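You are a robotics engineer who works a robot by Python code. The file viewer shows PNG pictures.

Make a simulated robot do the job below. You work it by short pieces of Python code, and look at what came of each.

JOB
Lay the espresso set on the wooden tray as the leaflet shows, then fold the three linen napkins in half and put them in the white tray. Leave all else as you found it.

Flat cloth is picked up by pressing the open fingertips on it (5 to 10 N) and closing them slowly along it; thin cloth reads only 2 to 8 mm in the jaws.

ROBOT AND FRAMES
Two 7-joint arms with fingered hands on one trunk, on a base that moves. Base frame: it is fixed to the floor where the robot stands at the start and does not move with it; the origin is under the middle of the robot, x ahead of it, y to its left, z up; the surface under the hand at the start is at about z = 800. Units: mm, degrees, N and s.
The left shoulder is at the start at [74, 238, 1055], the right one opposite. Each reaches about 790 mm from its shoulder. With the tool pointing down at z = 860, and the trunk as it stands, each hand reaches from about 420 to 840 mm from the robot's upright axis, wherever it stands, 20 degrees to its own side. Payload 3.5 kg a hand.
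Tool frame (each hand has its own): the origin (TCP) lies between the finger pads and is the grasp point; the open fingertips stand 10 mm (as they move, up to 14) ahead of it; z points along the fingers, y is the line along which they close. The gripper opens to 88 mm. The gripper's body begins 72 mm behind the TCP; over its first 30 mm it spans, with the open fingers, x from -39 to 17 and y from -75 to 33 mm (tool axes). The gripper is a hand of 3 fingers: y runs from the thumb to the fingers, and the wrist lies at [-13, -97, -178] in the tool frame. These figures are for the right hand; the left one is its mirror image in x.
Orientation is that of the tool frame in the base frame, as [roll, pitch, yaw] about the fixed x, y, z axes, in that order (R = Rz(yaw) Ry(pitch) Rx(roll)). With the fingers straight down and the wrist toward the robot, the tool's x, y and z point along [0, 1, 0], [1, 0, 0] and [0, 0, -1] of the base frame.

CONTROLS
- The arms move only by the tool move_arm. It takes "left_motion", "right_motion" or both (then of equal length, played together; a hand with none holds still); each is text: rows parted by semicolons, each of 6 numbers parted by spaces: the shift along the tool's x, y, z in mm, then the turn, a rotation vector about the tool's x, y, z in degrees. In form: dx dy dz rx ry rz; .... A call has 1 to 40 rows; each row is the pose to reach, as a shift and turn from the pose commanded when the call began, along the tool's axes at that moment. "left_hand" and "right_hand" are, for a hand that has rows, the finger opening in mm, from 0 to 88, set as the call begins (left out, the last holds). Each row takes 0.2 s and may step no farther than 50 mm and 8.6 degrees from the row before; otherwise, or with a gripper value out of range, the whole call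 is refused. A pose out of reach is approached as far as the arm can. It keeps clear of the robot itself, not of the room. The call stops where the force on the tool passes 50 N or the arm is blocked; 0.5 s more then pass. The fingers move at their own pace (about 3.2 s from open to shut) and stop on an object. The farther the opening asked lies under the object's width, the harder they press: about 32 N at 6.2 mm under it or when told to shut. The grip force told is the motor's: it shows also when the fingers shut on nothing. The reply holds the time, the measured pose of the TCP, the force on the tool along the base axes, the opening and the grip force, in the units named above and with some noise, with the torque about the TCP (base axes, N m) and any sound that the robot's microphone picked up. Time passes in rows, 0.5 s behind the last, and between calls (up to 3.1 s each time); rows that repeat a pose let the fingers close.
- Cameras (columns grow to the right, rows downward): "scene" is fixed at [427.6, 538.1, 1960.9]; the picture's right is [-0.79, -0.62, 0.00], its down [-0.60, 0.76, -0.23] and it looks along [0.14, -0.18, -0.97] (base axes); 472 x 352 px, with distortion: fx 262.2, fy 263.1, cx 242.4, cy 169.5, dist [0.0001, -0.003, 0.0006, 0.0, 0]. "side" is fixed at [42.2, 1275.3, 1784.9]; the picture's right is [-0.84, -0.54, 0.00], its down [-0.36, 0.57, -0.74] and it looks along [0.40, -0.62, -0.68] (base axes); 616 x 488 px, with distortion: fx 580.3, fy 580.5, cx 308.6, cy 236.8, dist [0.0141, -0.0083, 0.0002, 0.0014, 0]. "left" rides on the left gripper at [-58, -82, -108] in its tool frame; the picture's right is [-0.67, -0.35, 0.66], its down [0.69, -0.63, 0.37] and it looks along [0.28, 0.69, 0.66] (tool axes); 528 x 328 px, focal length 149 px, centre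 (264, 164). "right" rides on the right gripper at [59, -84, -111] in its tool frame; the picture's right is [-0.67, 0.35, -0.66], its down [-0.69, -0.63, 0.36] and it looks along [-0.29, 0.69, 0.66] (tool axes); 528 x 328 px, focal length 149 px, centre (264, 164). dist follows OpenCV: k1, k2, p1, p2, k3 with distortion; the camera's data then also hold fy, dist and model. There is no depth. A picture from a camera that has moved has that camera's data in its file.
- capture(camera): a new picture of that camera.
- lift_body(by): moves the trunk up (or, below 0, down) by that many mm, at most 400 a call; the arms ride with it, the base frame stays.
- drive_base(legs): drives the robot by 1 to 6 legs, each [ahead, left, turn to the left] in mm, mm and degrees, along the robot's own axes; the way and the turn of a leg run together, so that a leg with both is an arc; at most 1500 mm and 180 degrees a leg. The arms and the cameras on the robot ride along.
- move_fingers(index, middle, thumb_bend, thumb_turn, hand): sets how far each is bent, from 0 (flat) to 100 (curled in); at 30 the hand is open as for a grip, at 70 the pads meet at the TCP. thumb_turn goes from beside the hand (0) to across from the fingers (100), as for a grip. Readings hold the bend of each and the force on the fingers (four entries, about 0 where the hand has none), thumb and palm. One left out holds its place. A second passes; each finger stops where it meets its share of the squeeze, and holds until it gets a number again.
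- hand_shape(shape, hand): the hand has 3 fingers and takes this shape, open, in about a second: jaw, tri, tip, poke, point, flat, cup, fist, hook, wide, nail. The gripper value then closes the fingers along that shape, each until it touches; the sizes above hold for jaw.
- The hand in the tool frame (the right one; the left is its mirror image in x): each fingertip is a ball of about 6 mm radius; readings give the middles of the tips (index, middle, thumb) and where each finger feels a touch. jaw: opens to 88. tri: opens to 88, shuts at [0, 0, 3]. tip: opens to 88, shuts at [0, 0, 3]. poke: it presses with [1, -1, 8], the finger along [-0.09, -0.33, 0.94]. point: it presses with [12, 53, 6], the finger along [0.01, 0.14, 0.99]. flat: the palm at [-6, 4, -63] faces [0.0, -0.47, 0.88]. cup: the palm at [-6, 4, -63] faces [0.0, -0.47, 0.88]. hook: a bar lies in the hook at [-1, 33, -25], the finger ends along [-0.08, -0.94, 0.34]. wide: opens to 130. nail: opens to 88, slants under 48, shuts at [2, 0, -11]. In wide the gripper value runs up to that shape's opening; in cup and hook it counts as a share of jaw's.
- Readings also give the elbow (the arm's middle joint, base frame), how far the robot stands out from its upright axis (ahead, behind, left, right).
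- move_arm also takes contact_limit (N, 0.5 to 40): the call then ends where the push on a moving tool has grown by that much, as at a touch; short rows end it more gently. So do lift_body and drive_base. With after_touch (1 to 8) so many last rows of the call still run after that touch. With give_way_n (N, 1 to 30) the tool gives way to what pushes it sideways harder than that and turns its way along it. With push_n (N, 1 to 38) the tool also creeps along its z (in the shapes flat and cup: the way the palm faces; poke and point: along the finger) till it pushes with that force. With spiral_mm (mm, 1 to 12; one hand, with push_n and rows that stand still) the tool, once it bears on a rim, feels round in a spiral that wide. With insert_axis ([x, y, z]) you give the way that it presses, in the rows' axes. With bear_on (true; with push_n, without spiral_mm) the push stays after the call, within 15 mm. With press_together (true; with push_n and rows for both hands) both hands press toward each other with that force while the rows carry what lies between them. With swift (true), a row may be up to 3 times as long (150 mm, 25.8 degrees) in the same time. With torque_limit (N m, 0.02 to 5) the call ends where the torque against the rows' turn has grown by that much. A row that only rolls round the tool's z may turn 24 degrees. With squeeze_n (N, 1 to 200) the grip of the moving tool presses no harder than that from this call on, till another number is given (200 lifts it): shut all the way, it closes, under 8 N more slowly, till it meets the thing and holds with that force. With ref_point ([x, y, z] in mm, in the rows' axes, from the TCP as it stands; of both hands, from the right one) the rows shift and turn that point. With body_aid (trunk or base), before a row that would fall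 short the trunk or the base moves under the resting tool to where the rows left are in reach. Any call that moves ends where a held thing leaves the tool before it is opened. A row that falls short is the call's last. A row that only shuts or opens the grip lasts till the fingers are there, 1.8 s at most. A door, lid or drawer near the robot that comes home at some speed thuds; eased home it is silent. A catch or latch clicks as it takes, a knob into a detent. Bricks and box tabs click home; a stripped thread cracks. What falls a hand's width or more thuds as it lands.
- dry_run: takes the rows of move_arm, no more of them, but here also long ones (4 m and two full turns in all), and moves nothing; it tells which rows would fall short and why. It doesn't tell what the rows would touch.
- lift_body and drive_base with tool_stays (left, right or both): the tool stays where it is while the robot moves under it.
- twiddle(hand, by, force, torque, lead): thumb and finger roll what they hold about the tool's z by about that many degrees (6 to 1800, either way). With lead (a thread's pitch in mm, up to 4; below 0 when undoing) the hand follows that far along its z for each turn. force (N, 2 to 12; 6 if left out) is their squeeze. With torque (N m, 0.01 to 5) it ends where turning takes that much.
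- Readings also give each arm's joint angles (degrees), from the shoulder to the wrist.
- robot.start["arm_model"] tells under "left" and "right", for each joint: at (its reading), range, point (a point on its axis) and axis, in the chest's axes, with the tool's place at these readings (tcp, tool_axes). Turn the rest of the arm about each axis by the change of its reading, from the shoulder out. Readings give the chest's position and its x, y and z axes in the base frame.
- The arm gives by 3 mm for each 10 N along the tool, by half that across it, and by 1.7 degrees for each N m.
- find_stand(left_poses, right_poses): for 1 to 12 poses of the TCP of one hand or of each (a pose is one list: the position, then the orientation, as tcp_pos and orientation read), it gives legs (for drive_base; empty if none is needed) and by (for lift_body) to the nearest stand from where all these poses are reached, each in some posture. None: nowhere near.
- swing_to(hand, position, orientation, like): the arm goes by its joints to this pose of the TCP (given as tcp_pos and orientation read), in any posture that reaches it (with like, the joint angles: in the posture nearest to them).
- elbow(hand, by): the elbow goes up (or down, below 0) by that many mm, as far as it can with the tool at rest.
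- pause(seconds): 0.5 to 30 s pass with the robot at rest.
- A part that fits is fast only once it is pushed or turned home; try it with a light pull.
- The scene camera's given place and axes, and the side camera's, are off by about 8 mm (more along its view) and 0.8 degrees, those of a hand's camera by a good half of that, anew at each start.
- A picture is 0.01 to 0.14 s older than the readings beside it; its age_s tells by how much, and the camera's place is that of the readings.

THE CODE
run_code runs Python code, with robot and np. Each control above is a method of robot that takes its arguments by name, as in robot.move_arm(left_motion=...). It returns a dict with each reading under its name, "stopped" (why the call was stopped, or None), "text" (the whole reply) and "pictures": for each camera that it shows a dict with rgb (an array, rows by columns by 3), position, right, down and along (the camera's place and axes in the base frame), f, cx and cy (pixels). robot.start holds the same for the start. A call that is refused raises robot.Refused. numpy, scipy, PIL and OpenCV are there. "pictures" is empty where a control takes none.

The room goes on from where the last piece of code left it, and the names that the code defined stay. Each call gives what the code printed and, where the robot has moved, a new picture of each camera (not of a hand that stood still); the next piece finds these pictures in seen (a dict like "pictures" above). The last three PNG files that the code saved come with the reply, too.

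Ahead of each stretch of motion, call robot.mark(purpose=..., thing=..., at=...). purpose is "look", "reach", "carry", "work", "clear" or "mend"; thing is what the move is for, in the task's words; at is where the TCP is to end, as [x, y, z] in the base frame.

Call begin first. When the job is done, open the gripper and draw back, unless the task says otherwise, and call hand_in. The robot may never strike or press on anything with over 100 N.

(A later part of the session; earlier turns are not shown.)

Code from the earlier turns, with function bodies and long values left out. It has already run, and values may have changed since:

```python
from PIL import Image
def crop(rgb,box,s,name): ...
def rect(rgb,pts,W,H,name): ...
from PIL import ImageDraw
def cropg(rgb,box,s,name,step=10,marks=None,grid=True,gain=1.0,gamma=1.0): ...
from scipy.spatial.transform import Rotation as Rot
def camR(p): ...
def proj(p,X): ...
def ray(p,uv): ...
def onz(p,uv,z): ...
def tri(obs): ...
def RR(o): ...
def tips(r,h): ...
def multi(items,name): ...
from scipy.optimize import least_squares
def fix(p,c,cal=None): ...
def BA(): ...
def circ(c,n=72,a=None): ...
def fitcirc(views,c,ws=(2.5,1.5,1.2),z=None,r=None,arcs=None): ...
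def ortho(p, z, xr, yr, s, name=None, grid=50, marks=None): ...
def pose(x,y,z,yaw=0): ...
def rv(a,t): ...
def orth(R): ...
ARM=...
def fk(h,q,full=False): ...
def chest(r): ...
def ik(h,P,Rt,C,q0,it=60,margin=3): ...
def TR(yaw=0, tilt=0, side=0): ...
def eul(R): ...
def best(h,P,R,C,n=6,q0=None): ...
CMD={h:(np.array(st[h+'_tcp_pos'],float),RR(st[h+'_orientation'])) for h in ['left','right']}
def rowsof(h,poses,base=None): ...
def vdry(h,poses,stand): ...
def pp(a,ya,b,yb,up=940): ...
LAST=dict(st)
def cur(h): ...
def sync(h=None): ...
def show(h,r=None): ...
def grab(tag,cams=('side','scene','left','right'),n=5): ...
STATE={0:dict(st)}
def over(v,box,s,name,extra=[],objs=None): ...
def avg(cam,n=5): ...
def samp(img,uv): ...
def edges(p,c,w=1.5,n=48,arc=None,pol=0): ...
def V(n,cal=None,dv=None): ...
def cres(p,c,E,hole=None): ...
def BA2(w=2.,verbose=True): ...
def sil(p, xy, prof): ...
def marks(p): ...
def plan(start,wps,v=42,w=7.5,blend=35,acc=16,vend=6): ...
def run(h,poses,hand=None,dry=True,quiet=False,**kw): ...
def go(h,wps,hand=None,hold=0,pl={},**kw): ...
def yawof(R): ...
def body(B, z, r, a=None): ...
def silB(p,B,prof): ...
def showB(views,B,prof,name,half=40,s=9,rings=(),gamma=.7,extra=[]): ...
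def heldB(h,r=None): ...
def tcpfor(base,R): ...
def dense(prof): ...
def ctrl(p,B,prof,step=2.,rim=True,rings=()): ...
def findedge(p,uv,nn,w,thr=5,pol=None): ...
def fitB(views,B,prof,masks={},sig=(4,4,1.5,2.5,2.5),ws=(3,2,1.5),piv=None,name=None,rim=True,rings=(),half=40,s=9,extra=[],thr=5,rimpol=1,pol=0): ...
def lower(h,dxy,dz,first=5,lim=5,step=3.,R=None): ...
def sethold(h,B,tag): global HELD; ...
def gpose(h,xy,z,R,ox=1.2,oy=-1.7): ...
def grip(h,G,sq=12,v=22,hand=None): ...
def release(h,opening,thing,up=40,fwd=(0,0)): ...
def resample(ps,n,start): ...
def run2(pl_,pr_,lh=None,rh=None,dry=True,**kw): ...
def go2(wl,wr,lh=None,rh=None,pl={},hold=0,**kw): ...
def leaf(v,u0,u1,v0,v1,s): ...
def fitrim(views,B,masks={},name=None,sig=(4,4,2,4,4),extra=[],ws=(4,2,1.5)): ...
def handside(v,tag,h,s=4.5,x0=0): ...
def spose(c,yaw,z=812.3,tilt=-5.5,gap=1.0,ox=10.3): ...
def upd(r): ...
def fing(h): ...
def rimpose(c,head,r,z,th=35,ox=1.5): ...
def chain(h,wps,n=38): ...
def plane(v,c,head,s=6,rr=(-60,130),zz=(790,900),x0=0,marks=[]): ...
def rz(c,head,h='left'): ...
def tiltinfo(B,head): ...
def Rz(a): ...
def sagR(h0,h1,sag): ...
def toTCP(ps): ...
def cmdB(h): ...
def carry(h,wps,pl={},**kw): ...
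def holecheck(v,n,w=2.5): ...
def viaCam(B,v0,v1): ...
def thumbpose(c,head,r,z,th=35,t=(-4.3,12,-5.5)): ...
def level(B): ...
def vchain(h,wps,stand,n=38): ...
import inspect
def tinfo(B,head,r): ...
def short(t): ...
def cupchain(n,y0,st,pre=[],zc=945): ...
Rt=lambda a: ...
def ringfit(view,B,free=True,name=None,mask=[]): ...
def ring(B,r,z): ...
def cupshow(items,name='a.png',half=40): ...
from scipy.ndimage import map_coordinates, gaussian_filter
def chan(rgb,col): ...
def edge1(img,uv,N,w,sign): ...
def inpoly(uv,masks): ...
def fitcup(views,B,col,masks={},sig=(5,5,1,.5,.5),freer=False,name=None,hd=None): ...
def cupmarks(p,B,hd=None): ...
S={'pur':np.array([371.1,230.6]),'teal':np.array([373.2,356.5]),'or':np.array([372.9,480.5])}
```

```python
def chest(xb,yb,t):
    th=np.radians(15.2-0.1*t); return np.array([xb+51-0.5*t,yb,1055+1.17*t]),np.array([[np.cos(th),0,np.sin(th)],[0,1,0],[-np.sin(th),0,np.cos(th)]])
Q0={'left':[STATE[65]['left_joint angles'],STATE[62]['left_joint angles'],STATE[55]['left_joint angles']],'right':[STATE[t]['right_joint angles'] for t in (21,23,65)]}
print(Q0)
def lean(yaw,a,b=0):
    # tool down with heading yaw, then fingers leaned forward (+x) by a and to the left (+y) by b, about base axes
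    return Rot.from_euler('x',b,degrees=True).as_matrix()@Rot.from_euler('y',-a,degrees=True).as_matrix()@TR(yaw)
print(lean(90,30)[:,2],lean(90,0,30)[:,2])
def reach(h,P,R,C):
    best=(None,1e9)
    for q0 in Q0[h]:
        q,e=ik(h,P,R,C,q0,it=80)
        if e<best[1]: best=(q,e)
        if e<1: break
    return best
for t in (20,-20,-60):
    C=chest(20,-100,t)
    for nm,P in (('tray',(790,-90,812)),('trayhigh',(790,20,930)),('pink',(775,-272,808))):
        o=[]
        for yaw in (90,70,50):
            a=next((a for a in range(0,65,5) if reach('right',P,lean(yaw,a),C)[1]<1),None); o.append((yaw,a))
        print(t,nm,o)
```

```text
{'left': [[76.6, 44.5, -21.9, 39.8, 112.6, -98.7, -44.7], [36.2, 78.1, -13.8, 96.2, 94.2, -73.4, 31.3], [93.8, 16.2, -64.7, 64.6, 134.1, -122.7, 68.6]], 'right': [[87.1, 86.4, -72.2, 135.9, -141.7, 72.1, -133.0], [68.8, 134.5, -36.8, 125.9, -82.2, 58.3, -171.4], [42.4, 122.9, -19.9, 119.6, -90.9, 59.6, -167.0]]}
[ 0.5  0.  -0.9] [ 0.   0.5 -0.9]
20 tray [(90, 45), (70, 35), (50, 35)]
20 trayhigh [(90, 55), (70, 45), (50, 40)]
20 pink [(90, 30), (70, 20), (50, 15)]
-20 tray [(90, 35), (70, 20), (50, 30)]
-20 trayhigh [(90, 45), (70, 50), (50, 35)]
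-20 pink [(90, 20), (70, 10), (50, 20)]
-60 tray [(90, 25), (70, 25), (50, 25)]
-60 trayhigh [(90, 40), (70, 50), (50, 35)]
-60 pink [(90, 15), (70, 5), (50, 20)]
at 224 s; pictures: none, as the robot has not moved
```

```python
def trace(view,A,B,z=800.5,w=12,n=126,col=None):
    p=V(view); A=np.array(A,float); B=np.array(B,float); u=(B-A)/np.linalg.norm(B-A); nn=np.array([-u[1],u[0]])
    s=np.linspace(4,np.linalg.norm(B-A)-4,n); t=np.arange(-w,w+.01,.1)
    Pq=A+s[:,None,None]*u+t[None,:,None]*nn; uv=proj(p,np.c_[Pq.reshape(-1,2),np.full(Pq.size//2,z)]).reshape(n,len(t),2)
    img=p['rgb'].astype(float)[...,0]; v=map_coordinates(img,[uv[...,1],uv[...,0]],order=3,mode='nearest')
    lo,hi=v[:,:8].mean(1),v[:,-8:].mean(1); f=(v-lo[:,None])/(hi-lo)[:,None]
    i=np.abs(gaussian_filter(f,(0,3))-.5).argmin(1); return s,t[i]
im=Image.new('RGB',(1300,900),'white'); d=ImageDraw.Draw(im)
for k,(A_,B_) in enumerate([((274,144),(527,137)),((274,144),(269,-107)),((527,137),(522,-113))]):
    for vv,colr in (('L55','red'),('L56','blue'),('L57','green'),('L58','black')):
        s,t=trace(vv,A_,B_,w=9); d.line([(20+a*5,150+300*k-b*16) for a,b in zip(s,t)],fill=colr)
    for a in range(0,251,25): d.line([(20+a*5,300*k+10),(20+a*5,300*k+290)],fill=(220,220,220)); d.text((22+a*5,300*k+10),str(a),fill='black')
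im.save('a.png')
cropg(V('L56')['rgb'],(170,0,410,150),5,'b.png',grid=False,gamma=1.3)
```

```text
at 224 s; pictures: a.png, b.png
```

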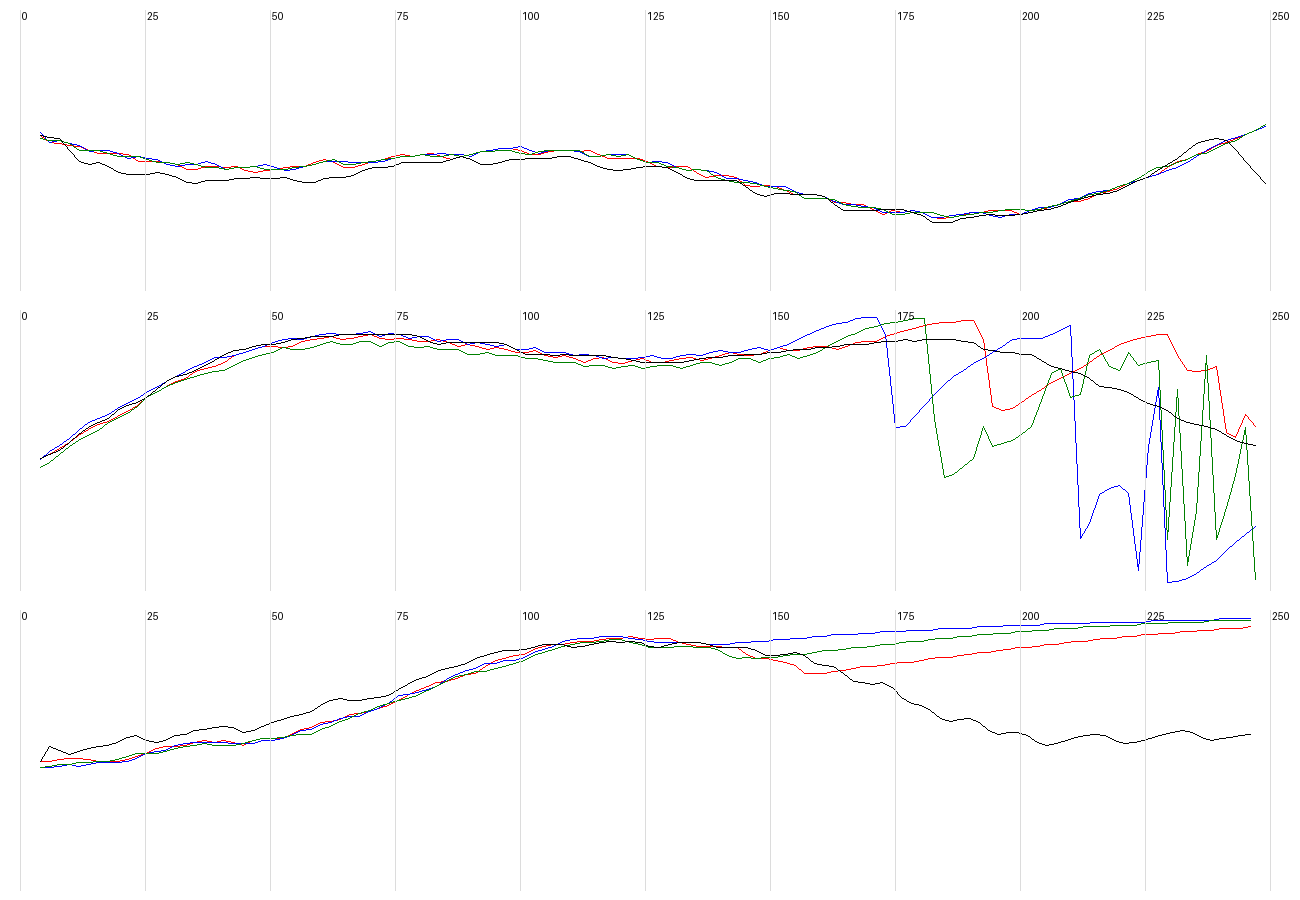

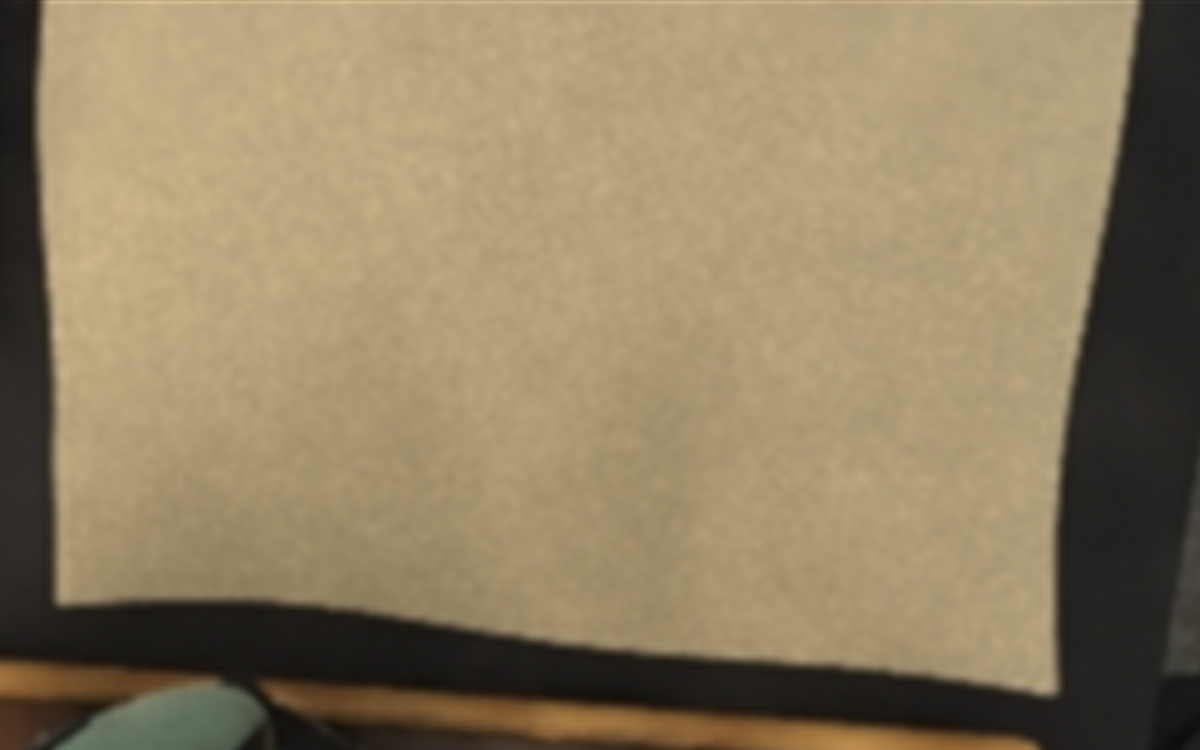

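```python
NP={'beige':((309,17.7),(499,12.8)),'yellow':((303.5,-256.5),(494,-271)),'pink':((591,-268.3),(780,-270.2))}
def vchain2(wl,wr,stand,k=3):
    x0,y0,a0=LAST['robot x, y, heading']; M=Rz(a0-stand[2])
    f=lambda w:[(M@(np.array(P,float)-[stand[0],stand[1],0])+[x0,y0,0],M@R) for P,R in w]
    def dens(h,w):
        o=[]; prev=CMD[h]
        for q in w: o+=resample([q],k,prev); prev=q
        return o
    try: t=robot.dry_run(left_motion=rowsof('left',dens('left',f(wl))),right_motion=rowsof('right',dens('right',f(wr))))['text']
    except robot.Refused as e: return 'REF '+str(e)[:150]
    o=[l[:5]+' '+short(l) for l in t.split('\n') if 'short' in l]
    return o or 'ok'
def seq(n,far,af=(25,40),an=(0,12),yf=(90,80),yn=(90,80)):
    N,F=[np.array(v,float) for v in NP[n]]; hd=np.degrees(np.arctan2(*(F-N)[::-1]))
    sf=1 if far=='right' else -1; sn=-sf
    dirn=-1 if n=='beige' else 1
    ys=[-35-dirn*125,-35-dirn*20,-35+dirn*38]; zs=[935,885,830]
    def w(Pk,xp,s,a,yw):
        R0=lean(s*yw[0]+hd,a[0]); R1=lean(s*yw[1],a[1])
        return [(np.r_[Pk,900],R0),(np.r_[Pk,808],R0),(np.r_[Pk,950],R0)]+[(np.array([xp,y,z]),R1) for y,z in zip(ys,zs)]+[(np.array([xp,ys[-1],900]),R1)]
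    wf=w(F,791,sf,af,yf); wn=w(N,601,sn,an,yn)
    return (wn,wf) if far=='right' else (wf,wn)
sync()
def pre(st):
    x0,y0,a0=LAST['robot x, y, heading']
    return [(np.array([st[0]+450,st[1]+260,960]),TR(-30))],[(np.array([st[0]+480,st[1]-250,1000]),TR(30))]
for far in ('right','left'):
  for st in [(20,0,0),(20,-80,0),(20,-160,0)]:
    for n in NP:
        wl,wr=seq(n,far); a,b=pre(st)
        print(far,st,n,vchain2(a+wl,b+wr,st,k=4))
```

```text
right (20, 0, 0) beige ['left  r7 joint 4 at its end  47.0/10.0', 'right r20 joint 3 at its end  4.0/0.0']
right (20, 0, 0) yellow ['right r5 joint 7 at its end  24.0/14.0']
right (20, 0, 0) pink ['left  r8 the arm is stretched 46.0/5.0', 'right r5 joint 7 at its end  73.0/16.0']
right (20, -80, 0) beige ['left  r7 joint 4 at its end  36.0/10.0', 'right r18 the arm would meet the 14.0/1.0']
right (20, -80, 0) yellow ['right r5 joint 3, 7 at its end  18.0/10.0']
right (20, -80, 0) pink ['right r5 joint 7 at its end  59.0/13.0']
right (20, -160, 0) beige ['left  r8 joint 4 at its end  41.0/12.0', 'right r17 joint 7 at its end  20.0/1.0']
right (20, -160, 0) yellow ['right r24 joint 3 at its end  30.0/0.0']
right (20, -160, 0) pink ['right r5 joint 7 at its end  61.0/12.0']
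left (20, 0, 0) beige ['left  r27 the arm is stretched 8.0/0.0']
left (20, 0, 0) yellow ['left  r20 the arm would meet the 71.0/5.0', 'right r5 joint 7 at its end  53.0/13.0']
left (20, 0, 0) pink ['left  r8 the arm is stretched 144.0/15.0', 'right r5 joint 7 at its end  34.0/15.0']
left (20, -80, 0) beige ['right r18 joint 7 at its end  27.0/1.0']
left (20, -80, 0) yellow ['right r5 joint 7 at its end  54.0/13.0']
left (20, -80, 0) pink ['left  r8 the arm is stretched 98.0/12.0', 'right r5 joint 7 at its end  37.0/15.0']
left (20, -160, 0) beige ['right r18 joint 7 at its end  44.0/2.0']
left (20, -160, 0) yellow ['right r5 joint 3, 7 at its end  20.0/5.0']
left (20, -160, 0) pink ['left  r8 the arm is stretched 58.0/8.0', 'right r5 joint 7 at its end  47.0/14.0']
at 224 s; pictures: scene, side
```

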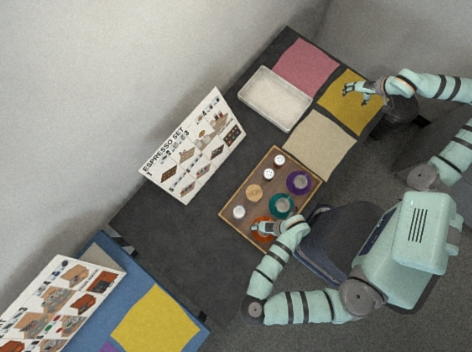

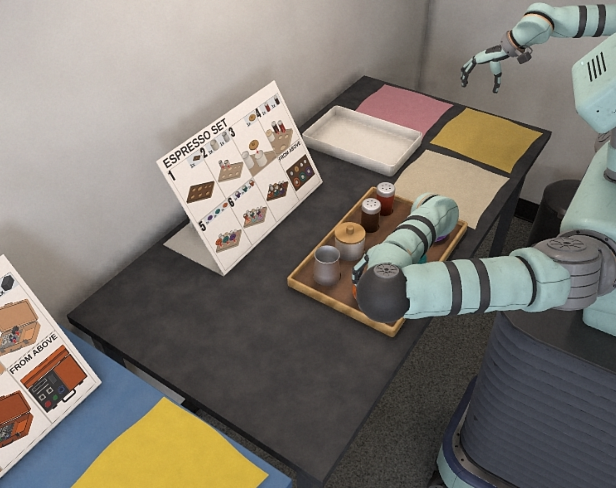

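```python
print(robot.start['arm_model']['right']); print(LAST['right_joint angles'],LAST['left_joint angles'])
rng=np.random.default_rng(0)
def elb(h,q,C): return C[0]+C[1]@fk(h,q,True)[2][3]
def sols(h,P,R,C,n=40):
    A=ARM[h]['rng']; o=[]
    for i in range(n):
        q,e=ik(h,P,R,C,rng.uniform(A[:,0],A[:,1]),it=70)
        if e<1: o.append(q)
    return o
C=chest(20,-80,20)
for P,R in [((494,-271,808),lean(86,25)),((791,-35,850),lean(80,42))]:
    print(P)
    for q in sorted(sols('right',P,R,C,60),key=lambda q:(np.sign(q[5]),q[0])): print('  ',np.round(q).tolist(),np.round(elb('right',q,C)).tolist())
```

```text
{'at': [73.57, 112.69, -34.93, 131.05, -110.55, 81.91, -153.21], 'range': [[-66.0, 170.0], [-23.0, 147.0], [-147.0, 147.0], [2.0, 144.0], [-164.0, 164.0], [-164.0, 164.0], [-172.0, 172.0]], 'point': [[37.7, -173.3, 0.7], [56.7, -236.5, 14.4], [48.4, -321.7, 43.3], [51.3, -516.6, 128.4], [123.2, -468.9, 170.3], [249.0, -329.1, 219.6], [292.4, -329.1, 185.9]], 'axis': [[-0.0005, -0.9554, 0.2952], [-0.281, -0.2832, -0.917], [-0.0925, -0.943, 0.3196], [-0.6224, 0.3053, 0.7207], [0.6469, 0.719, 0.254], [0.1555, 0.773, -0.615], [0.7901, 0.0004, -0.613]], 'slides': [False, False, False, False, False, False, False], 'tcp': [389.1, -316.4, 73.4], 'tool_axes': [[-0.0006, 1.0, -0.0001], [0.965, 0.0006, 0.2621], [0.2621, 0.0001, -0.965]]}
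[42.1, 122.6, -19.6, 119.5, -91.2, 59.7, -166.9] [87.7, 67.2, -79.1, 137.1, 104.5, -133.5, 166.4]
(494, -271, 808)
   [-63.0, 143.0, 47.0, 115.0, -134.0, -2.0, -168.0] [289.0, -519.0, 1176.0]
   [-63.0, 143.0, 47.0, 115.0, -137.0, -2.0, -165.0] [289.0, -519.0, 1176.0]
   [-61.0, 144.0, 44.0, 116.0, -105.0, -4.0, 165.0] [292.0, -513.0, 1182.0]
   [-61.0, 144.0, 44.0, 116.0, -105.0, -4.0, 165.0] [292.0, -513.0, 1182.0]
   [26.0, 13.0, 10.0, 122.0, 95.0, -126.0, -27.0] [202.0, -382.0, 790.0]
   [33.0, -9.0, 27.0, 122.0, 102.0, -161.0, -20.0] [221.0, -268.0, 795.0]
   [33.0, -9.0, 27.0, 122.0, 102.0, -161.0, -20.0] [221.0, -268.0, 795.0]
   [33.0, -9.0, 27.0, 122.0, 102.0, -161.0, -20.0] [221.0, -268.0, 795.0]
   [33.0, -9.0, 27.0, 122.0, 102.0, -161.0, -20.0] [221.0, -268.0, 795.0]
   [33.0, -9.0, 27.0, 122.0, 102.0, -161.0, -20.0] [221.0, -268.0, 795.0]
   [49.0, 78.0, -50.0, 123.0, 87.0, -42.0, -29.0] [245.0, -587.0, 1024.0]
   [110.0, 79.0, -127.0, 123.0, 33.0, -5.0, 21.0] [304.0, -543.0, 1166.0]
   [114.0, 77.0, -132.0, 123.0, -7.0, -4.0, 62.0] [309.0, -534.0, 1176.0]
   [123.0, -18.0, 144.0, 123.0, -7.0, -123.0, -138.0] [358.0, -124.0, 1108.0]
   [123.0, 71.0, -144.0, 123.0, -61.0, -11.0, 123.0] [324.0, -509.0, 1201.0]
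   [123.0, -18.0, 144.0, 123.0, -8.0, -122.0, -138.0] [358.0, -125.0, 1109.0]
   [-63.0, 143.0, 47.0, 115.0, 43.0, 2.0, 13.0] [289.0, -519.0, 1176.0]
   [-63.0, 143.0, 47.0, 115.0, 43.0, 2.0, 13.0] [289.0, -519.0, 1176.0]
   [-61.0, 144.0, 44.0, 116.0, 74.0, 4.0, -18.0] [292.0, -513.0, 1182.0]
   [25.0, 24.0, 4.0, 122.0, -160.0, 112.0, 78.0] [199.0, -433.0, 805.0]
   [25.0, 23.0, 4.0, 122.0, -161.0, 113.0, 78.0] [199.0, -430.0, 804.0]
   [25.0, 23.0, 4.0, 122.0, -161.0, 113.0, 78.0] [199.0, -430.0, 804.0]
   [25.0, 43.0, -8.0, 122.0, -141.0, 89.0, 98.0] [203.0, -510.0, 855.0]
   [26.0, 46.0, -10.0, 122.0, -138.0, 86.0, 101.0] [204.0, -520.0, 866.0]
   [29.0, -1.0, 20.0, 122.0, 161.0, 146.0, 39.0] [212.0, -312.0, 787.0]
   [29.0, -1.0, 20.0, 122.0, 160.0, 146.0, 38.0] [212.0, -311.0, 787.0]
   [33.0, -9.0, 27.0, 122.0, 140.0, 161.0, 17.0] [221.0, -268.0, 795.0]
   [37.0, 69.0, -34.0, 123.0, -120.0, 55.0, 122.0] [229.0, -580.0, 973.0]
   [57.0, 81.0, -60.0, 123.0, -112.0, 36.0, 134.0] [253.0, -586.0, 1048.0]
   [63.0, 82.0, -69.0, 124.0, -112.0, 31.0, 137.0] [259.0, -584.0, 1066.0]
   [109.0, 79.0, -126.0, 123.0, -143.0, 6.0, -169.0] [302.0, -544.0, 1163.0]
   [109.0, 79.0, -126.0, 123.0, -143.0, 6.0, -169.0] [302.0, -544.0, 1164.0]
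   [112.0, 78.0, -129.0, 123.0, -161.0, 5.0, -150.0] [306.0, -540.0, 1170.0]
   [112.0, 78.0, -129.0, 123.0, -161.0, 5.0, -150.0] [306.0, -540.0, 1170.0]
(791, -35, 850)
   [86.0, 1.0, -3.0, 24.0, 57.0, -46.0, -76.0] [399.0, -230.0, 999.0]
   [86.0, -2.0, 9.0, 24.0, 48.0, -48.0, -79.0] [397.0, -224.0, 999.0]
   [86.0, 3.0, -14.0, 24.0, 66.0, -44.0, -74.0] [401.0, -236.0, 1001.0]
   [86.0, -3.0, 14.0, 23.0, 44.0, -48.0, -80.0] [396.0, -222.0, 999.0]
   [87.0, 6.0, -32.0, 24.0, 80.0, -40.0, -72.0] [405.0, -244.0, 1007.0]
   [88.0, 7.0, -37.0, 24.0, 85.0, -38.0, -72.0] [406.0, -246.0, 1010.0]
   [89.0, -7.0, 41.0, 24.0, 25.0, -51.0, -87.0] [392.0, -208.0, 1003.0]
   [89.0, 9.0, -46.0, 24.0, 92.0, -36.0, -72.0] [408.0, -249.0, 1014.0]
   [90.0, 10.0, -54.0, 24.0, 99.0, -34.0, -72.0] [409.0, -251.0, 1018.0]
   [94.0, 12.0, -73.0, 24.0, 118.0, -29.0, -75.0] [412.0, -253.0, 1029.0]
   [96.0, 12.0, -85.0, 24.0, 133.0, -26.0, -79.0] [414.0, -252.0, 1037.0]
   [100.0, 12.0, -104.0, 24.0, 161.0, -23.0, -89.0] [414.0, -247.0, 1048.0]
   [100.0, 12.0, -104.0, 24.0, 161.0, -23.0, -89.0] [414.0, -247.0, 1048.0]
   [100.0, 12.0, -104.0, 24.0, 161.0, -23.0, -89.0] [414.0, -247.0, 1048.0]
   [105.0, 10.0, -128.0, 24.0, -160.0, -23.0, -106.0] [413.0, -237.0, 1059.0]
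   [105.0, -8.0, 132.0, 24.0, -42.0, -44.0, -113.0] [396.0, -192.0, 1046.0]
   [105.0, -8.0, 131.0, 24.0, -42.0, -44.0, -113.0] [395.0, -191.0, 1046.0]
   [107.0, 7.0, -144.0, 24.0, -135.0, -25.0, -114.0] [411.0, -229.0, 1063.0]
   [107.0, 7.0, -144.0, 24.0, -135.0, -24.0, -114.0] [411.0, -229.0, 1063.0]
   [107.0, 7.0, -144.0, 24.0, -135.0, -24.0, -114.0] [411.0, -229.0, 1063.0]
   [107.0, 7.0, -144.0, 24.0, -135.0, -24.0, -114.0] [411.0, -229.0, 1063.0]
   [107.0, 7.0, -144.0, 24.0, -135.0, -24.0, -114.0] [411.0, -229.0, 1063.0]
   [86.0, 0.0, -0.0, 23.0, -149.0, 46.0, 79.0] [399.0, -229.0, 1000.0]
   [86.0, -1.0, 6.0, 23.0, -155.0, 47.0, 77.0] [398.0, -226.0, 999.0]
   [86.0, 2.0, -10.0, 23.0, -141.0, 45.0, 82.0] [401.0, -234.0, 1001.0]
   [86.0, 4.0, -19.0, 24.0, -133.0, 43.0, 84.0] [402.0, -238.0, 1003.0]
   [89.0, 9.0, -47.0, 24.0, -105.0, 36.0, 90.0] [408.0, -248.0, 1014.0]
   [90.0, 10.0, -53.0, 24.0, -99.0, 34.0, 91.0] [409.0, -251.0, 1017.0]
   [92.0, -10.0, 64.0, 24.0, 161.0, 51.0, 60.0] [390.0, -198.0, 1011.0]
   [92.0, -10.0, 64.0, 24.0, 161.0, 51.0, 60.0] [390.0, -198.0, 1011.0]
   [92.0, -10.0, 64.0, 24.0, 161.0, 51.0, 60.0] [391.0, -198.0, 1011.0]
   [92.0, -10.0, 64.0, 24.0, 161.0, 51.0, 60.0] [391.0, -198.0, 1011.0]
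   [92.0, -10.0, 64.0, 24.0, 161.0, 51.0, 60.0] [391.0, -198.0, 1011.0]
   [97.0, 12.0, -89.0, 24.0, -55.0, 26.0, 86.0] [414.0, -251.0, 1039.0]
   [102.0, 11.0, -113.0, 24.0, -16.0, 23.0, 73.0] [414.0, -244.0, 1052.0]
   [103.0, 11.0, -119.0, 24.0, -7.0, 22.0, 69.0] [414.0, -241.0, 1055.0]
   [105.0, -9.0, 130.0, 24.0, 116.0, 44.0, 44.0] [395.0, -191.0, 1045.0]
   [105.0, 9.0, -131.0, 24.0, 13.0, 23.0, 61.0] [413.0, -236.0, 1059.0]
   [106.0, -7.0, 141.0, 24.0, 108.0, 42.0, 43.0] [397.0, -194.0, 1050.0]
   [107.0, 7.0, -144.0, 24.0, 33.0, 25.0, 54.0] [411.0, -229.0, 1063.0]
   [107.0, 7.0, -144.0, 24.0, 33.0, 25.0, 54.0] [411.0, -229.0, 1063.0]
   [107.0, -7.0, 143.0, 24.0, 107.0, 41.0, 43.0] [397.0, -194.0, 1052.0]
at 224 s; pictures: none, as the robot has not moved
```

```python
def ik2(h,P,Rt,C,q0,zmin=960):
    A=ARM[h]; lo,hi=A['rng'][:,0]+4,A['rng'][:,1]-4; lo=lo.copy(); lo[3]=12
    Pc=C[1].T@(np.array(P,float)-C[0]); Rc=C[1].T@Rt; q0=np.clip(q0,lo+.01,hi-.01); sg=1 if h=='left' else -1
    def res(q):
        p,R,pts,axs=fk(h,q,True); e=C[0]+C[1]@pts[3]
        return np.r_[Pc-p,200*Rot.from_matrix(Rc@R.T).as_rotvec(),0.01*(q-q0),0.05*max(0,zmin-e[2]),0.03*max(0,20-q[1])]
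    s=least_squares(res,q0,bounds=(lo,hi),max_nfev=40,xtol=1e-4,ftol=1e-4); return s.x,np.linalg.norm(s.fun[:6])
QS={'left':np.array([50,70,-40,110,100,-60,-30.]),'right':np.array([49,78,-50,123,87,-42,-29.])}
def follow(h,w,C,verbose=False):
    q=QS[h]; o=[]
    for P,R in w:
        q,e=ik2(h,P,R,C,q); o.append(round(e))
        if verbose: print('   ',h,np.round(P).tolist(),np.round(q).tolist(),'elbow',np.round(elb(h,q,C)).tolist(),round(e,1))
    return o
import time; t0=time.time()
for far,ys in (('right',(0,-60,-120)),('left',(-160,-220,-280))):
  for yb in ys:
    C=chest(20,yb,20)
    for n in NP:
        wl,wr=seq(n,far,af=(25 if n!='pink' else 32,40),an=(-15 if n!='pink' else 10,15),yf=(90,75),yn=(90,70))
        print(far,yb,n,follow('left',wl[1:6],C),follow('right',wr[1:6],C))
print(time.time()-t0)
```

```text
right 0 beige [0, 0, 0, 0, 0] [0, 0, 1, 0, 0]
right 0 yellow [0, 0, 0, 0, 0] [0, 0, 0, 0, 0]
right 0 pink [19, 12, 0, 0, 0] [8, 0, 0, 0, 0]
right -60 beige [0, 0, 0, 0, 0] [0, 0, 23, 0, 0]
right -60 yellow [0, 0, 0, 0, 0] [0, 0, 0, 0, 4]
right -60 pink [0, 0, 0, 0, 0] [1, 0, 0, 0, 4]
right -120 beige [0, 0, 0, 0, 0] [0, 0, 49, 10, 0]
right -120 yellow [0, 0, 0, 0, 0] [0, 0, 0, 0, 25]
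right -120 pink [0, 0, 0, 0, 0] [0, 0, 0, 0, 25]
left -160 beige [0, 0, 0, 0, 0] [0, 0, 0, 0, 0]
left -160 yellow [0, 0, 0, 0, 0] [0, 6, 0, 0, 0]
left -160 pink [40, 28, 0, 0, 0] [0, 0, 0, 0, 0]
left -220 beige [0, 0, 0, 0, 0] [0, 0, 14, 0, 0]
left -220 yellow [0, 0, 0, 0, 0] [0, 0, 0, 0, 0]
left -220 pink [22, 12, 0, 0, 0] [0, 0, 0, 0, 0]
left -280 beige [0, 0, 3, 0, 0] [0, 0, 51, 0, 0]
left -280 yellow [0, 0, 0, 0, 0] [0, 0, 0, 0, 6]
left -280 pink [9, 0, 0, 0, 0] [0, 0, 0, 0, 6]
6.272027015686035
at 224 s; pictures: none, as the robot has not moved
```

```python
def minlean(h,P,yaw,C,lo=-30):
    for a in range(lo,60,3):
        q,e=ik2(h,P,lean(yaw,a),C,QS[h])
        if e<1: return a
for t in (20,-10):
  for yb in (-20,-50):
    C=chest(16,yb,t); print('t',t,'yb',yb)
    print('  R pink',minlean('right',(780,-270,805),89,C,15),' L pink',minlean('left',(591,-268,805),-91,C,-6))
    for yaw in (80,65):
        print('  R yaw',yaw,[minlean('right',P,yaw,C,21) for P in ((791,3,830),(791,-73,830),(791,60,925),(791,-140,925))])
    def maxlean(h,P,yaw):
        for a in range(9,-40,-3):
            if ik2(h,P,lean(yaw,a),C,QS[h])[1]<1: return a
    print('  L near beige',[maxlean('left',(309,18,z),-91) for z in (805,950)],'yellow',[maxlean('left',(303,-256,z),-94) for z in (805,950)])
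```

```text
t 20 yb -20
  R pink 39  L pink 18
  R yaw 80 [42, 33, 45, 27]
  R yaw 65 [33, 24, 36, 21]
  L near beige [-3, -6] yellow [9, 9]
t 20 yb -50
  R pink 36  L pink 9
  R yaw 80 [48, 36, 51, 27]
  R yaw 65 [39, 27, 42, 21]
  L near beige [-6, -12] yellow [9, 9]
t -10 yb -20
  R pink 30  L pink 9
  R yaw 80 [30, 24, 36, 21]
  R yaw 65 [24, 21, 30, 21]
  L near beige [-12, -9] yellow [9, 9]
t -10 yb -50
  R pink 27  L pink 3
  R yaw 80 [36, 27, 42, 24]
  R yaw 65 [27, 21, 36, 21]
  L near beige [-15, -12] yellow [9, 9]
at 224 s; pictures: none, as the robot has not moved
```

```python
print('wall',onz(V('side68'),(530,221),0), 'bin?',onz(V('side68'),(560,185),450))
sync(); P,R=CMD['left']
robot.mark(purpose='clear',thing='orange cup',at=[400,400,990])
wps=[(P+[0,0,62],R),(np.array([395,400,990]),TR(-25))]
print(chain('left',wps))
go('left',wps,hand=None,pl=dict(v=40,blend=30,acc=12,vend=10))
grab(69)
```

```text
wall [[ 271.  -963.3    0. ]] bin? [[ 181.2 -655.5  450. ]]
every row is in reach
left t 227.4 pos [394.3, 400.1, 989.8] ori [180.0, -0.1, 64.8] F [0.0, -0.9, -0.1] gap 76.8 gF 0.1 elbow [246.0, 719.0, 1081.0] stop None
   ["left joints allow a turn about the tool's z of: [100.0, -110.0]"]
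at 227 s; pictures: scene, left, side
```

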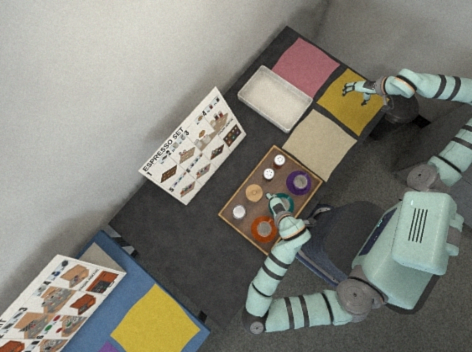

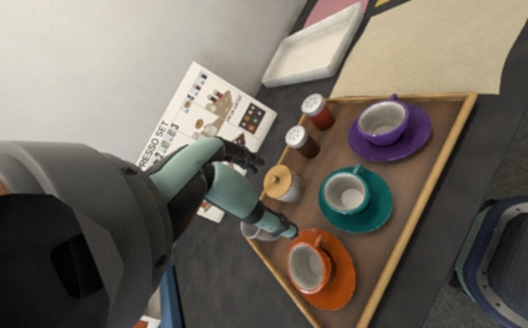

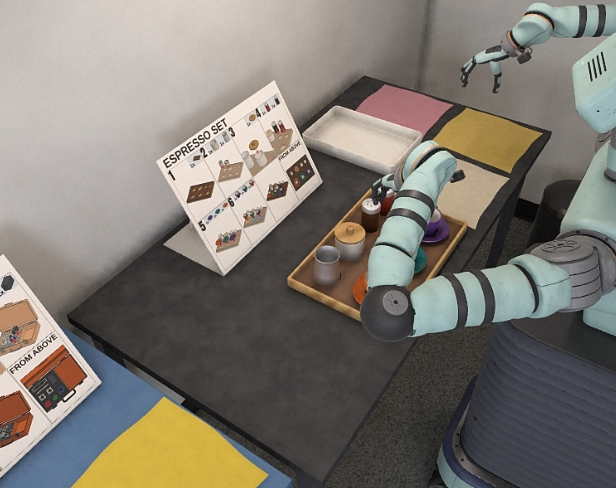

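```python
it=[]
for n in ('or','teal','pur'):
    Bx=fitcup(['L69'],(np.r_[S[n],812.7],np.eye(3)),n,sig=(5,5,1,.5,.5))
    p=V('L69'); c_=proj(p,Bx[0]+[0,-8,35])[0].astype(int)
    it.append((p['rgb'],(c_[0]-48,c_[1]-48,c_[0]+48,c_[1]+48),5.4,dict(marks=cupmarks(p,Bx,-90.7),gamma=.7)))
multi(it,'a.png')
```

```text
cup [-7.59, -8.58, 21.12, -3.34, 2.16, 0.0] base [363.2 468.7 834. ] axis [0.038, 0.058, 0.998] med 0.29 n 71
cup [-4.0, 0.98, 8.37, -0.13, -0.34, 0.0] base [369.5 357.4 821.1] axis [-0.006, 0.002, 1.0] med 0.28 n 70
cup [-1.71, 1.94, 1.33, -1.18, -0.95, 0.0] base [370.3 231.4 814.1] axis [-0.017, 0.021, 1.0] med 0.19 n 75
at 227 s; pictures: a.png
```

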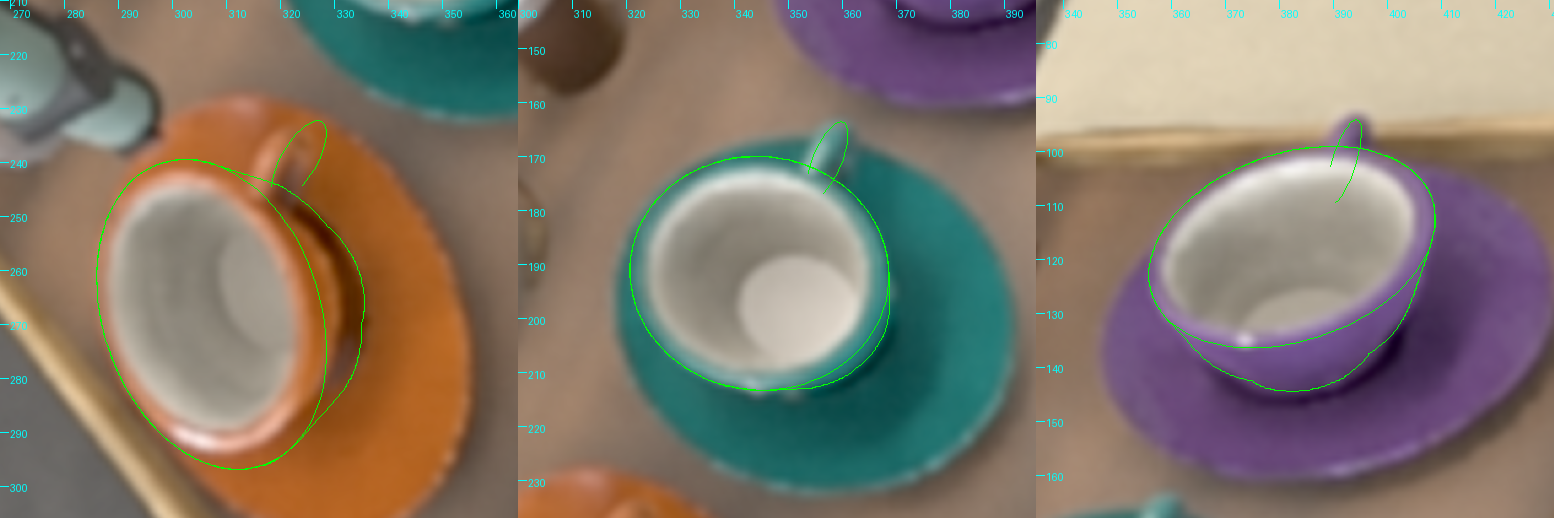

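```python
it=[]
for n in ('or','teal','pur'):
    Bx=(np.r_[S[n],812.7],np.eye(3))
    p=V('L69'); c_=proj(p,Bx[0]+[0,-8,35])[0].astype(int)
    it.append((p['rgb'],(c_[0]-48,c_[1]-48,c_[0]+48,c_[1]+48),5.4,dict(marks=cupmarks(p,Bx,-90.7)+[proj(p,ring((np.r_[S[n],807.7],np.eye(3)),55.1,21))],gamma=.7)))
multi(it,'a.png')
```

```text
at 227 s; pictures: a.png
```

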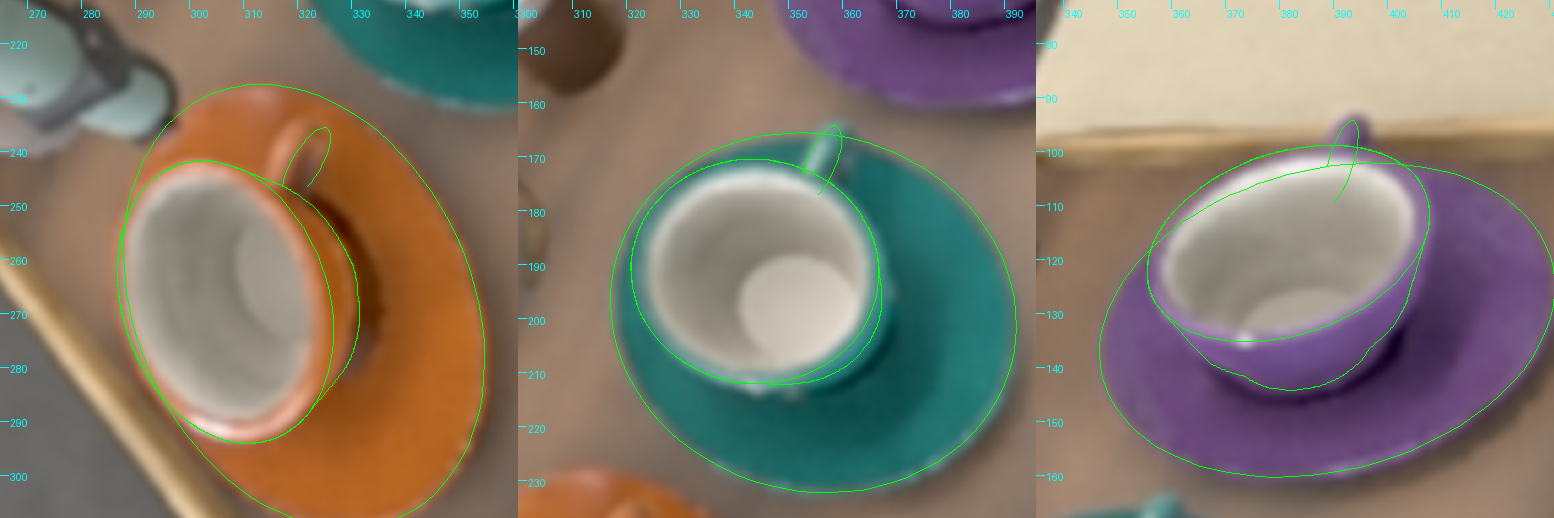

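```python
robot.mark(purpose='reach',thing='yellow linen napkin',at=[494,-271,808])
x0,y0,a0=LAST['robot x, y, heading']; st=(15,-35,0)
d=Rz(-a0)@np.array([st[0]-x0,st[1]-y0,0])
r=upd(robot.drive_base(legs=[[round(d[0]),round(d[1]),-a0]])); print(r['stopped'],LAST['robot x, y, heading'])
r=upd(robot.lift_body(by=-31)); print(r['stopped'],LAST['chest position'],LAST['trunk travel left (down, up)']); sync(); show('left'); show('right'); print(LAST['right_joint angles'],LAST['left_joint angles'])
grab(70)
```

```text
None [20.9, -34.9, -0.0]
None [72.7, -33.0, 1044.8] [-130.0, 324.0]
left t 231.1 pos [470.1, 107.7, 960.2] ori [179.7, -0.1, 65.2] F [0.6, -0.3, -1.0] gap 76.8 gF 0.1 elbow [316.0, 437.0, 1101.0] stop None
right t 231.1 pos [481.8, -401.2, 1009.8] ori [180.0, -0.2, 94.8] F [-0.4, -0.1, 0.5] gap 67.7 gF 0.1 elbow [113.0, -513.0, 1218.0] stop None
[47.8, 130.5, -25.4, 121.9, -82.8, 53.7, -168.6] [93.0, 78.7, -52.5, 136.8, 103.6, -90.3, 85.9]
at 231 s; pictures: scene, right, left, side
```

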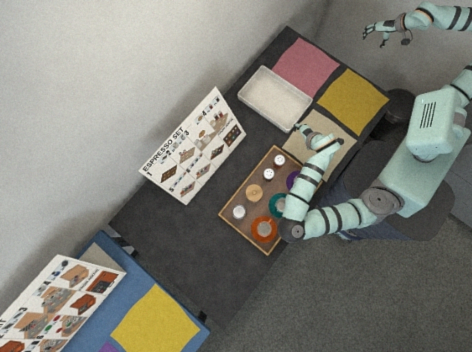

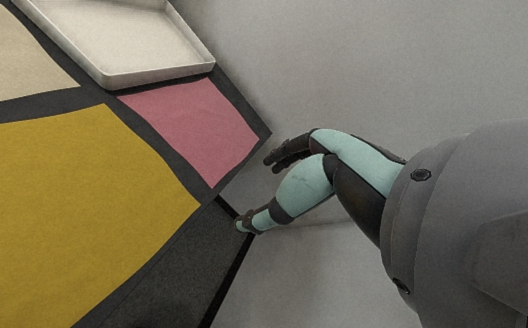

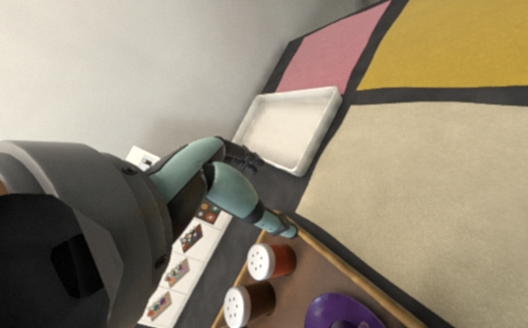

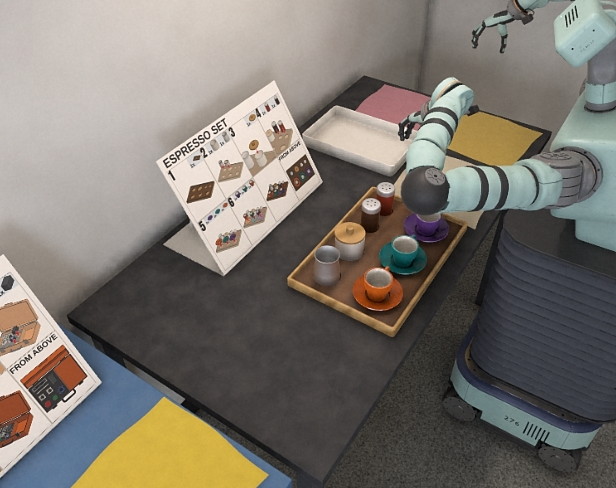

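```python
Cn=(np.array(LAST['chest position']),np.array(LAST['chest axes']).T)
RF=lean(90-4.4,20); PF=np.array([494,-271,930.])
q0=np.array(LAST['right_joint angles'])
for seed in ([49,78,-50,123,87,-42,-29],[65,85,-70,123,80,-30,-20]):
    q1,e=ik2('right',PF,RF,Cn,np.array(seed,float)); print(np.round(q1),e,elb('right',q1,Cn))
    for s in np.linspace(0,1,7):
        p,R,pts,_=fk('right',q0+(q1-q0)*s,True); print('  ',np.round(Cn[0]+Cn[1]@p),'z axis',np.round(Cn[1]@R[:,2],2).tolist(),'wrist',np.round(Cn[0]+Cn[1]@pts[6]))
```

```text
[ 59.  97. -34. 123. 131. -59. -35.] 0.003070497092986902 [ 219.6 -555.  1088.1]
   [ 480. -402. 1012.] z axis [0.0, 0.0, -1.0] wrist [ 417. -420. 1146.]
   [ 499. -295. 1056.] z axis [0.05, 0.75, -0.66] wrist [ 427. -394. 1141.]
   [ 536. -269. 1132.] z axis [0.26, 0.96, 0.07] wrist [ 441. -383. 1143.]
   [ 586. -309. 1156.] z axis [0.65, 0.55, 0.52] wrist [ 458. -382. 1136.]
   [ 615. -349. 1094.] z axis [0.96, -0.0, 0.27] wrist [ 470. -379. 1113.]
   [ 586. -334.  992.] z axis [0.88, -0.2, -0.42] wrist [ 470. -364. 1082.]
   [ 494. -271.  930.] z axis [0.34, 0.0, -0.94] wrist [ 455. -336. 1058.]
[ 77. 100. -55. 124. 133. -53. -40.] 0.004632106188298338 [ 216.6 -551.1 1113.5]
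   [ 480. -402. 1012.] z axis [0.0, 0.0, -1.0] wrist [ 417. -420. 1146.]
   [ 496. -302. 1054.] z axis [0.05, 0.75, -0.66] wrist [ 424. -400. 1140.]
   [ 533. -278. 1128.] z axis [0.27, 0.96, 0.07] wrist [ 437. -391. 1141.]
   [ 582. -317. 1150.] z axis [0.66, 0.56, 0.51] wrist [ 454. -391. 1134.]
   [ 611. -354. 1090.] z axis [0.96, 0.02, 0.26] wrist [ 467. -386. 1111.]
   [ 583. -336.  991.] z axis [0.89, -0.18, -0.42] wrist [ 468. -368. 1080.]
   [ 494. -271.  930.] z axis [0.34, 0.0, -0.94] wrist [ 455. -336. 1058.]
at 231 s; pictures: none, as the robot has not moved
```

```python
RF=lean(90-4.4,20,1.4); RN=lean(-90-4.4,0)
q1,e=ik2('right',PF,RF,Cn,np.array([55,90,-40,123,110,-55,-32.]))
r=upd(robot.swing_to(hand='right',position=[float(v) for v in PF],orientation=[float(v) for v in Rot.from_matrix(RF).as_euler('xyz',degrees=True)],like=[float(round(v,1)) for v in q1])); print(r['stopped']); sync(); show('right'); print(LAST['right_joint angles'])
N,F=[np.array(v,float) for v in NP['yellow']]
def test2(wl,wr,k=4): return vchain2(wl,wr,LAST['robot x, y, heading'],k)
RF1=lean(72,32); RN1=lean(-78,8)
wl=[(np.r_[N,870],RN),(np.r_[N,806],RN),(np.r_[N,950],RN),(np.array([601,-160,935]),RN1),(np.array([601,-55,885]),RN1),(np.array([601,8,828]),RN1),(np.array([601,8,900]),RN1)]
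wr=[(np.r_[F,870],RF),(np.r_[F,806],RF),(np.r_[F,950],RF),(np.array([791,-160,935]),RF1),(np.array([791,-55,885]),RF1),(np.array([791,8,828]),RF1),(np.array([791,8,900]),RF1)]
print(test2(wl,wr,5))
```

```text
None
right t 234.8 pos [494.1, -270.3, 930.5] ori [176.8, 20.0, 174.6] F [1.1, 0.8, -0.3] gap 67.7 gF 0.2 elbow [213.0, -556.0, 1090.0] stop None
[55.5, 97.0, -31.0, 123.6, 131.8, -57.2, -37.0]
ok
at 235 s; pictures: scene, right, side
```

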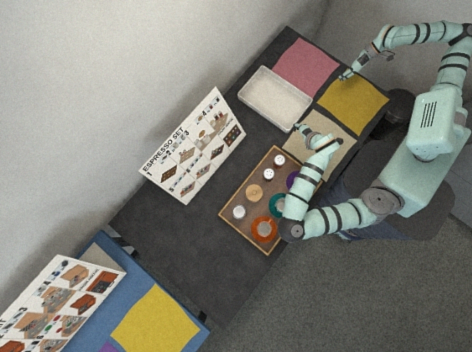

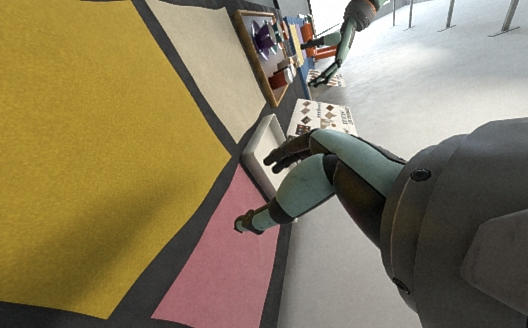

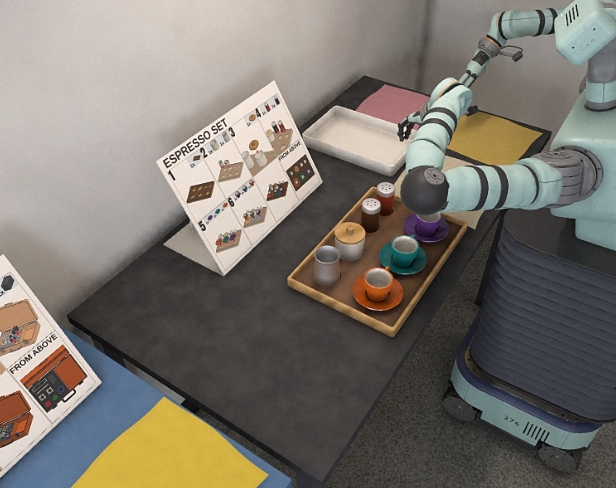

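```python
def edgepts(view,A,B):
    s,t=trace(view,A,B,w=12); A=np.array(A,float); u=(np.array(B)-A)/np.linalg.norm(np.array(B)-A); return A+s[:,None]*u+t[:,None]*np.array([-u[1],u[0]])
ED={'yellow':(((275,-129),(528,-149)),((258,-379),(511,-398))),'beige':(((274,144),(527,137)),((269,-107),(522,-113))),'pink':(((555,-143),(805,-146)),((551,-392),(805,-395)))}
for n,vs in (('yellow',('side65','scene70','R70')),('beige',('scene65','L58')),('pink',('scene70','R70'))):
    for v in vs:
        L_,R_=[edgepts(v,*e) for e in ED[n]]
        print(n,v,[(np.round(np.interp(x,L_[:,0],L_[:,1]),1),np.round(np.interp(x,R_[:,0],R_[:,1]),1)) for x in (NP[n][0][0],NP[n][0][0]+95,NP[n][1][0])])
```

```text
yellow side65 [(np.float64(-132.2), np.float64(-380.3)), (np.float64(-140.5), np.float64(-396.5)), (np.float64(-149.8), np.float64(-396.5))]
yellow scene70 [(np.float64(-132.0), np.float64(-380.9)), (np.float64(-139.9), np.float64(-396.0)), (np.float64(-149.6), np.float64(-396.8))]
yellow R70 [(np.float64(-123.9), np.float64(-392.3)), (np.float64(-134.0), np.float64(-396.4)), (np.float64(-150.5), np.float64(-397.1))]
beige scene65 [(np.float64(138.7), np.float64(-106.3)), (np.float64(136.3), np.float64(-116.5)), (np.float64(132.9), np.float64(-112.8))]
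beige L58 [(np.float64(138.7), np.float64(-106.5)), (np.float64(137.6), np.float64(-116.2)), (np.float64(136.2), np.float64(-112.5))]
pink scene70 [(np.float64(-145.1), np.float64(-392.2)), (np.float64(-154.8), np.float64(-399.9)), (np.float64(-155.2), np.float64(-395.5))]
pink R70 [(np.float64(-144.9), np.float64(-391.8)), (np.float64(-146.0), np.float64(-399.7)), (np.float64(-146.9), np.float64(-394.6))]
at 235 s; pictures: none, as the robot has not moved
```

```python
NP={'beige':((309,15),(499,10.5)),'yellow':((303.5,-257.8),(494,-274.3)),'pink':((591,-269.5),(780,-272))}
N,F=[np.array(v,float) for v in NP['yellow']]
RF=lean(90-4.9,20,1.4); RN=lean(-90-4.9,0)
robot.mark(purpose='reach',thing='yellow linen napkin',at=[494,-274,810])
go2([(np.r_[N,880],RN),(np.r_[N,816],RN)],[(np.r_[F-[1,0],816],RF)],56,56,pl=dict(v=42,blend=45,vend=4),squeeze_n=20)
fing('left'); fing('right'); print(tips(LAST,'left'),tips(LAST,'right'))
grab(71)
```

```text
left t 238.3 pos [302.8, -258.1, 815.4] ori [-180.0, 0.0, -4.8] F [-0.1, 1.7, -1.4] gap 54.7 gF 0.2 elbow [407.0, 110.0, 957.0] stop None
right t 238.3 pos [492.9, -275.8, 815.4] ori [176.9, 19.6, 174.8] F [-0.2, 0.1, 3.0] gap 55.6 gF 0.0 elbow [218.0, -559.0, 1036.0] stop None
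 tips [[-5.0, 33.8, 2.6], [8.7, 34.1, 3.7], [0.3, -35.0, 2.0]] bend [45.0, 45.0, 45.0, 99.0] f [0.0, 0.0, 0.1, 0.1, 0.0, 0.0] touch None
 tips [[5.2, 34.3, 1.9], [-9.1, 32.7, 2.5], [0.0, -34.2, 3.5]] bend [45.0, 45.0, 44.0, 99.0] f [0.1, 0.1, 0.0, 0.0, 0.0, 0.0] touch None
[[ 295.  -291.4  812.8]
 [ 308.6 -292.8  811.7]
 [ 306.  -223.2  813.4]] [[ 491.1 -241.1  813.6]
 [ 504.7 -243.9  817.8]
 [ 491.6 -309.8  810.4]]
at 238 s; pictures: scene, right, left, side
```

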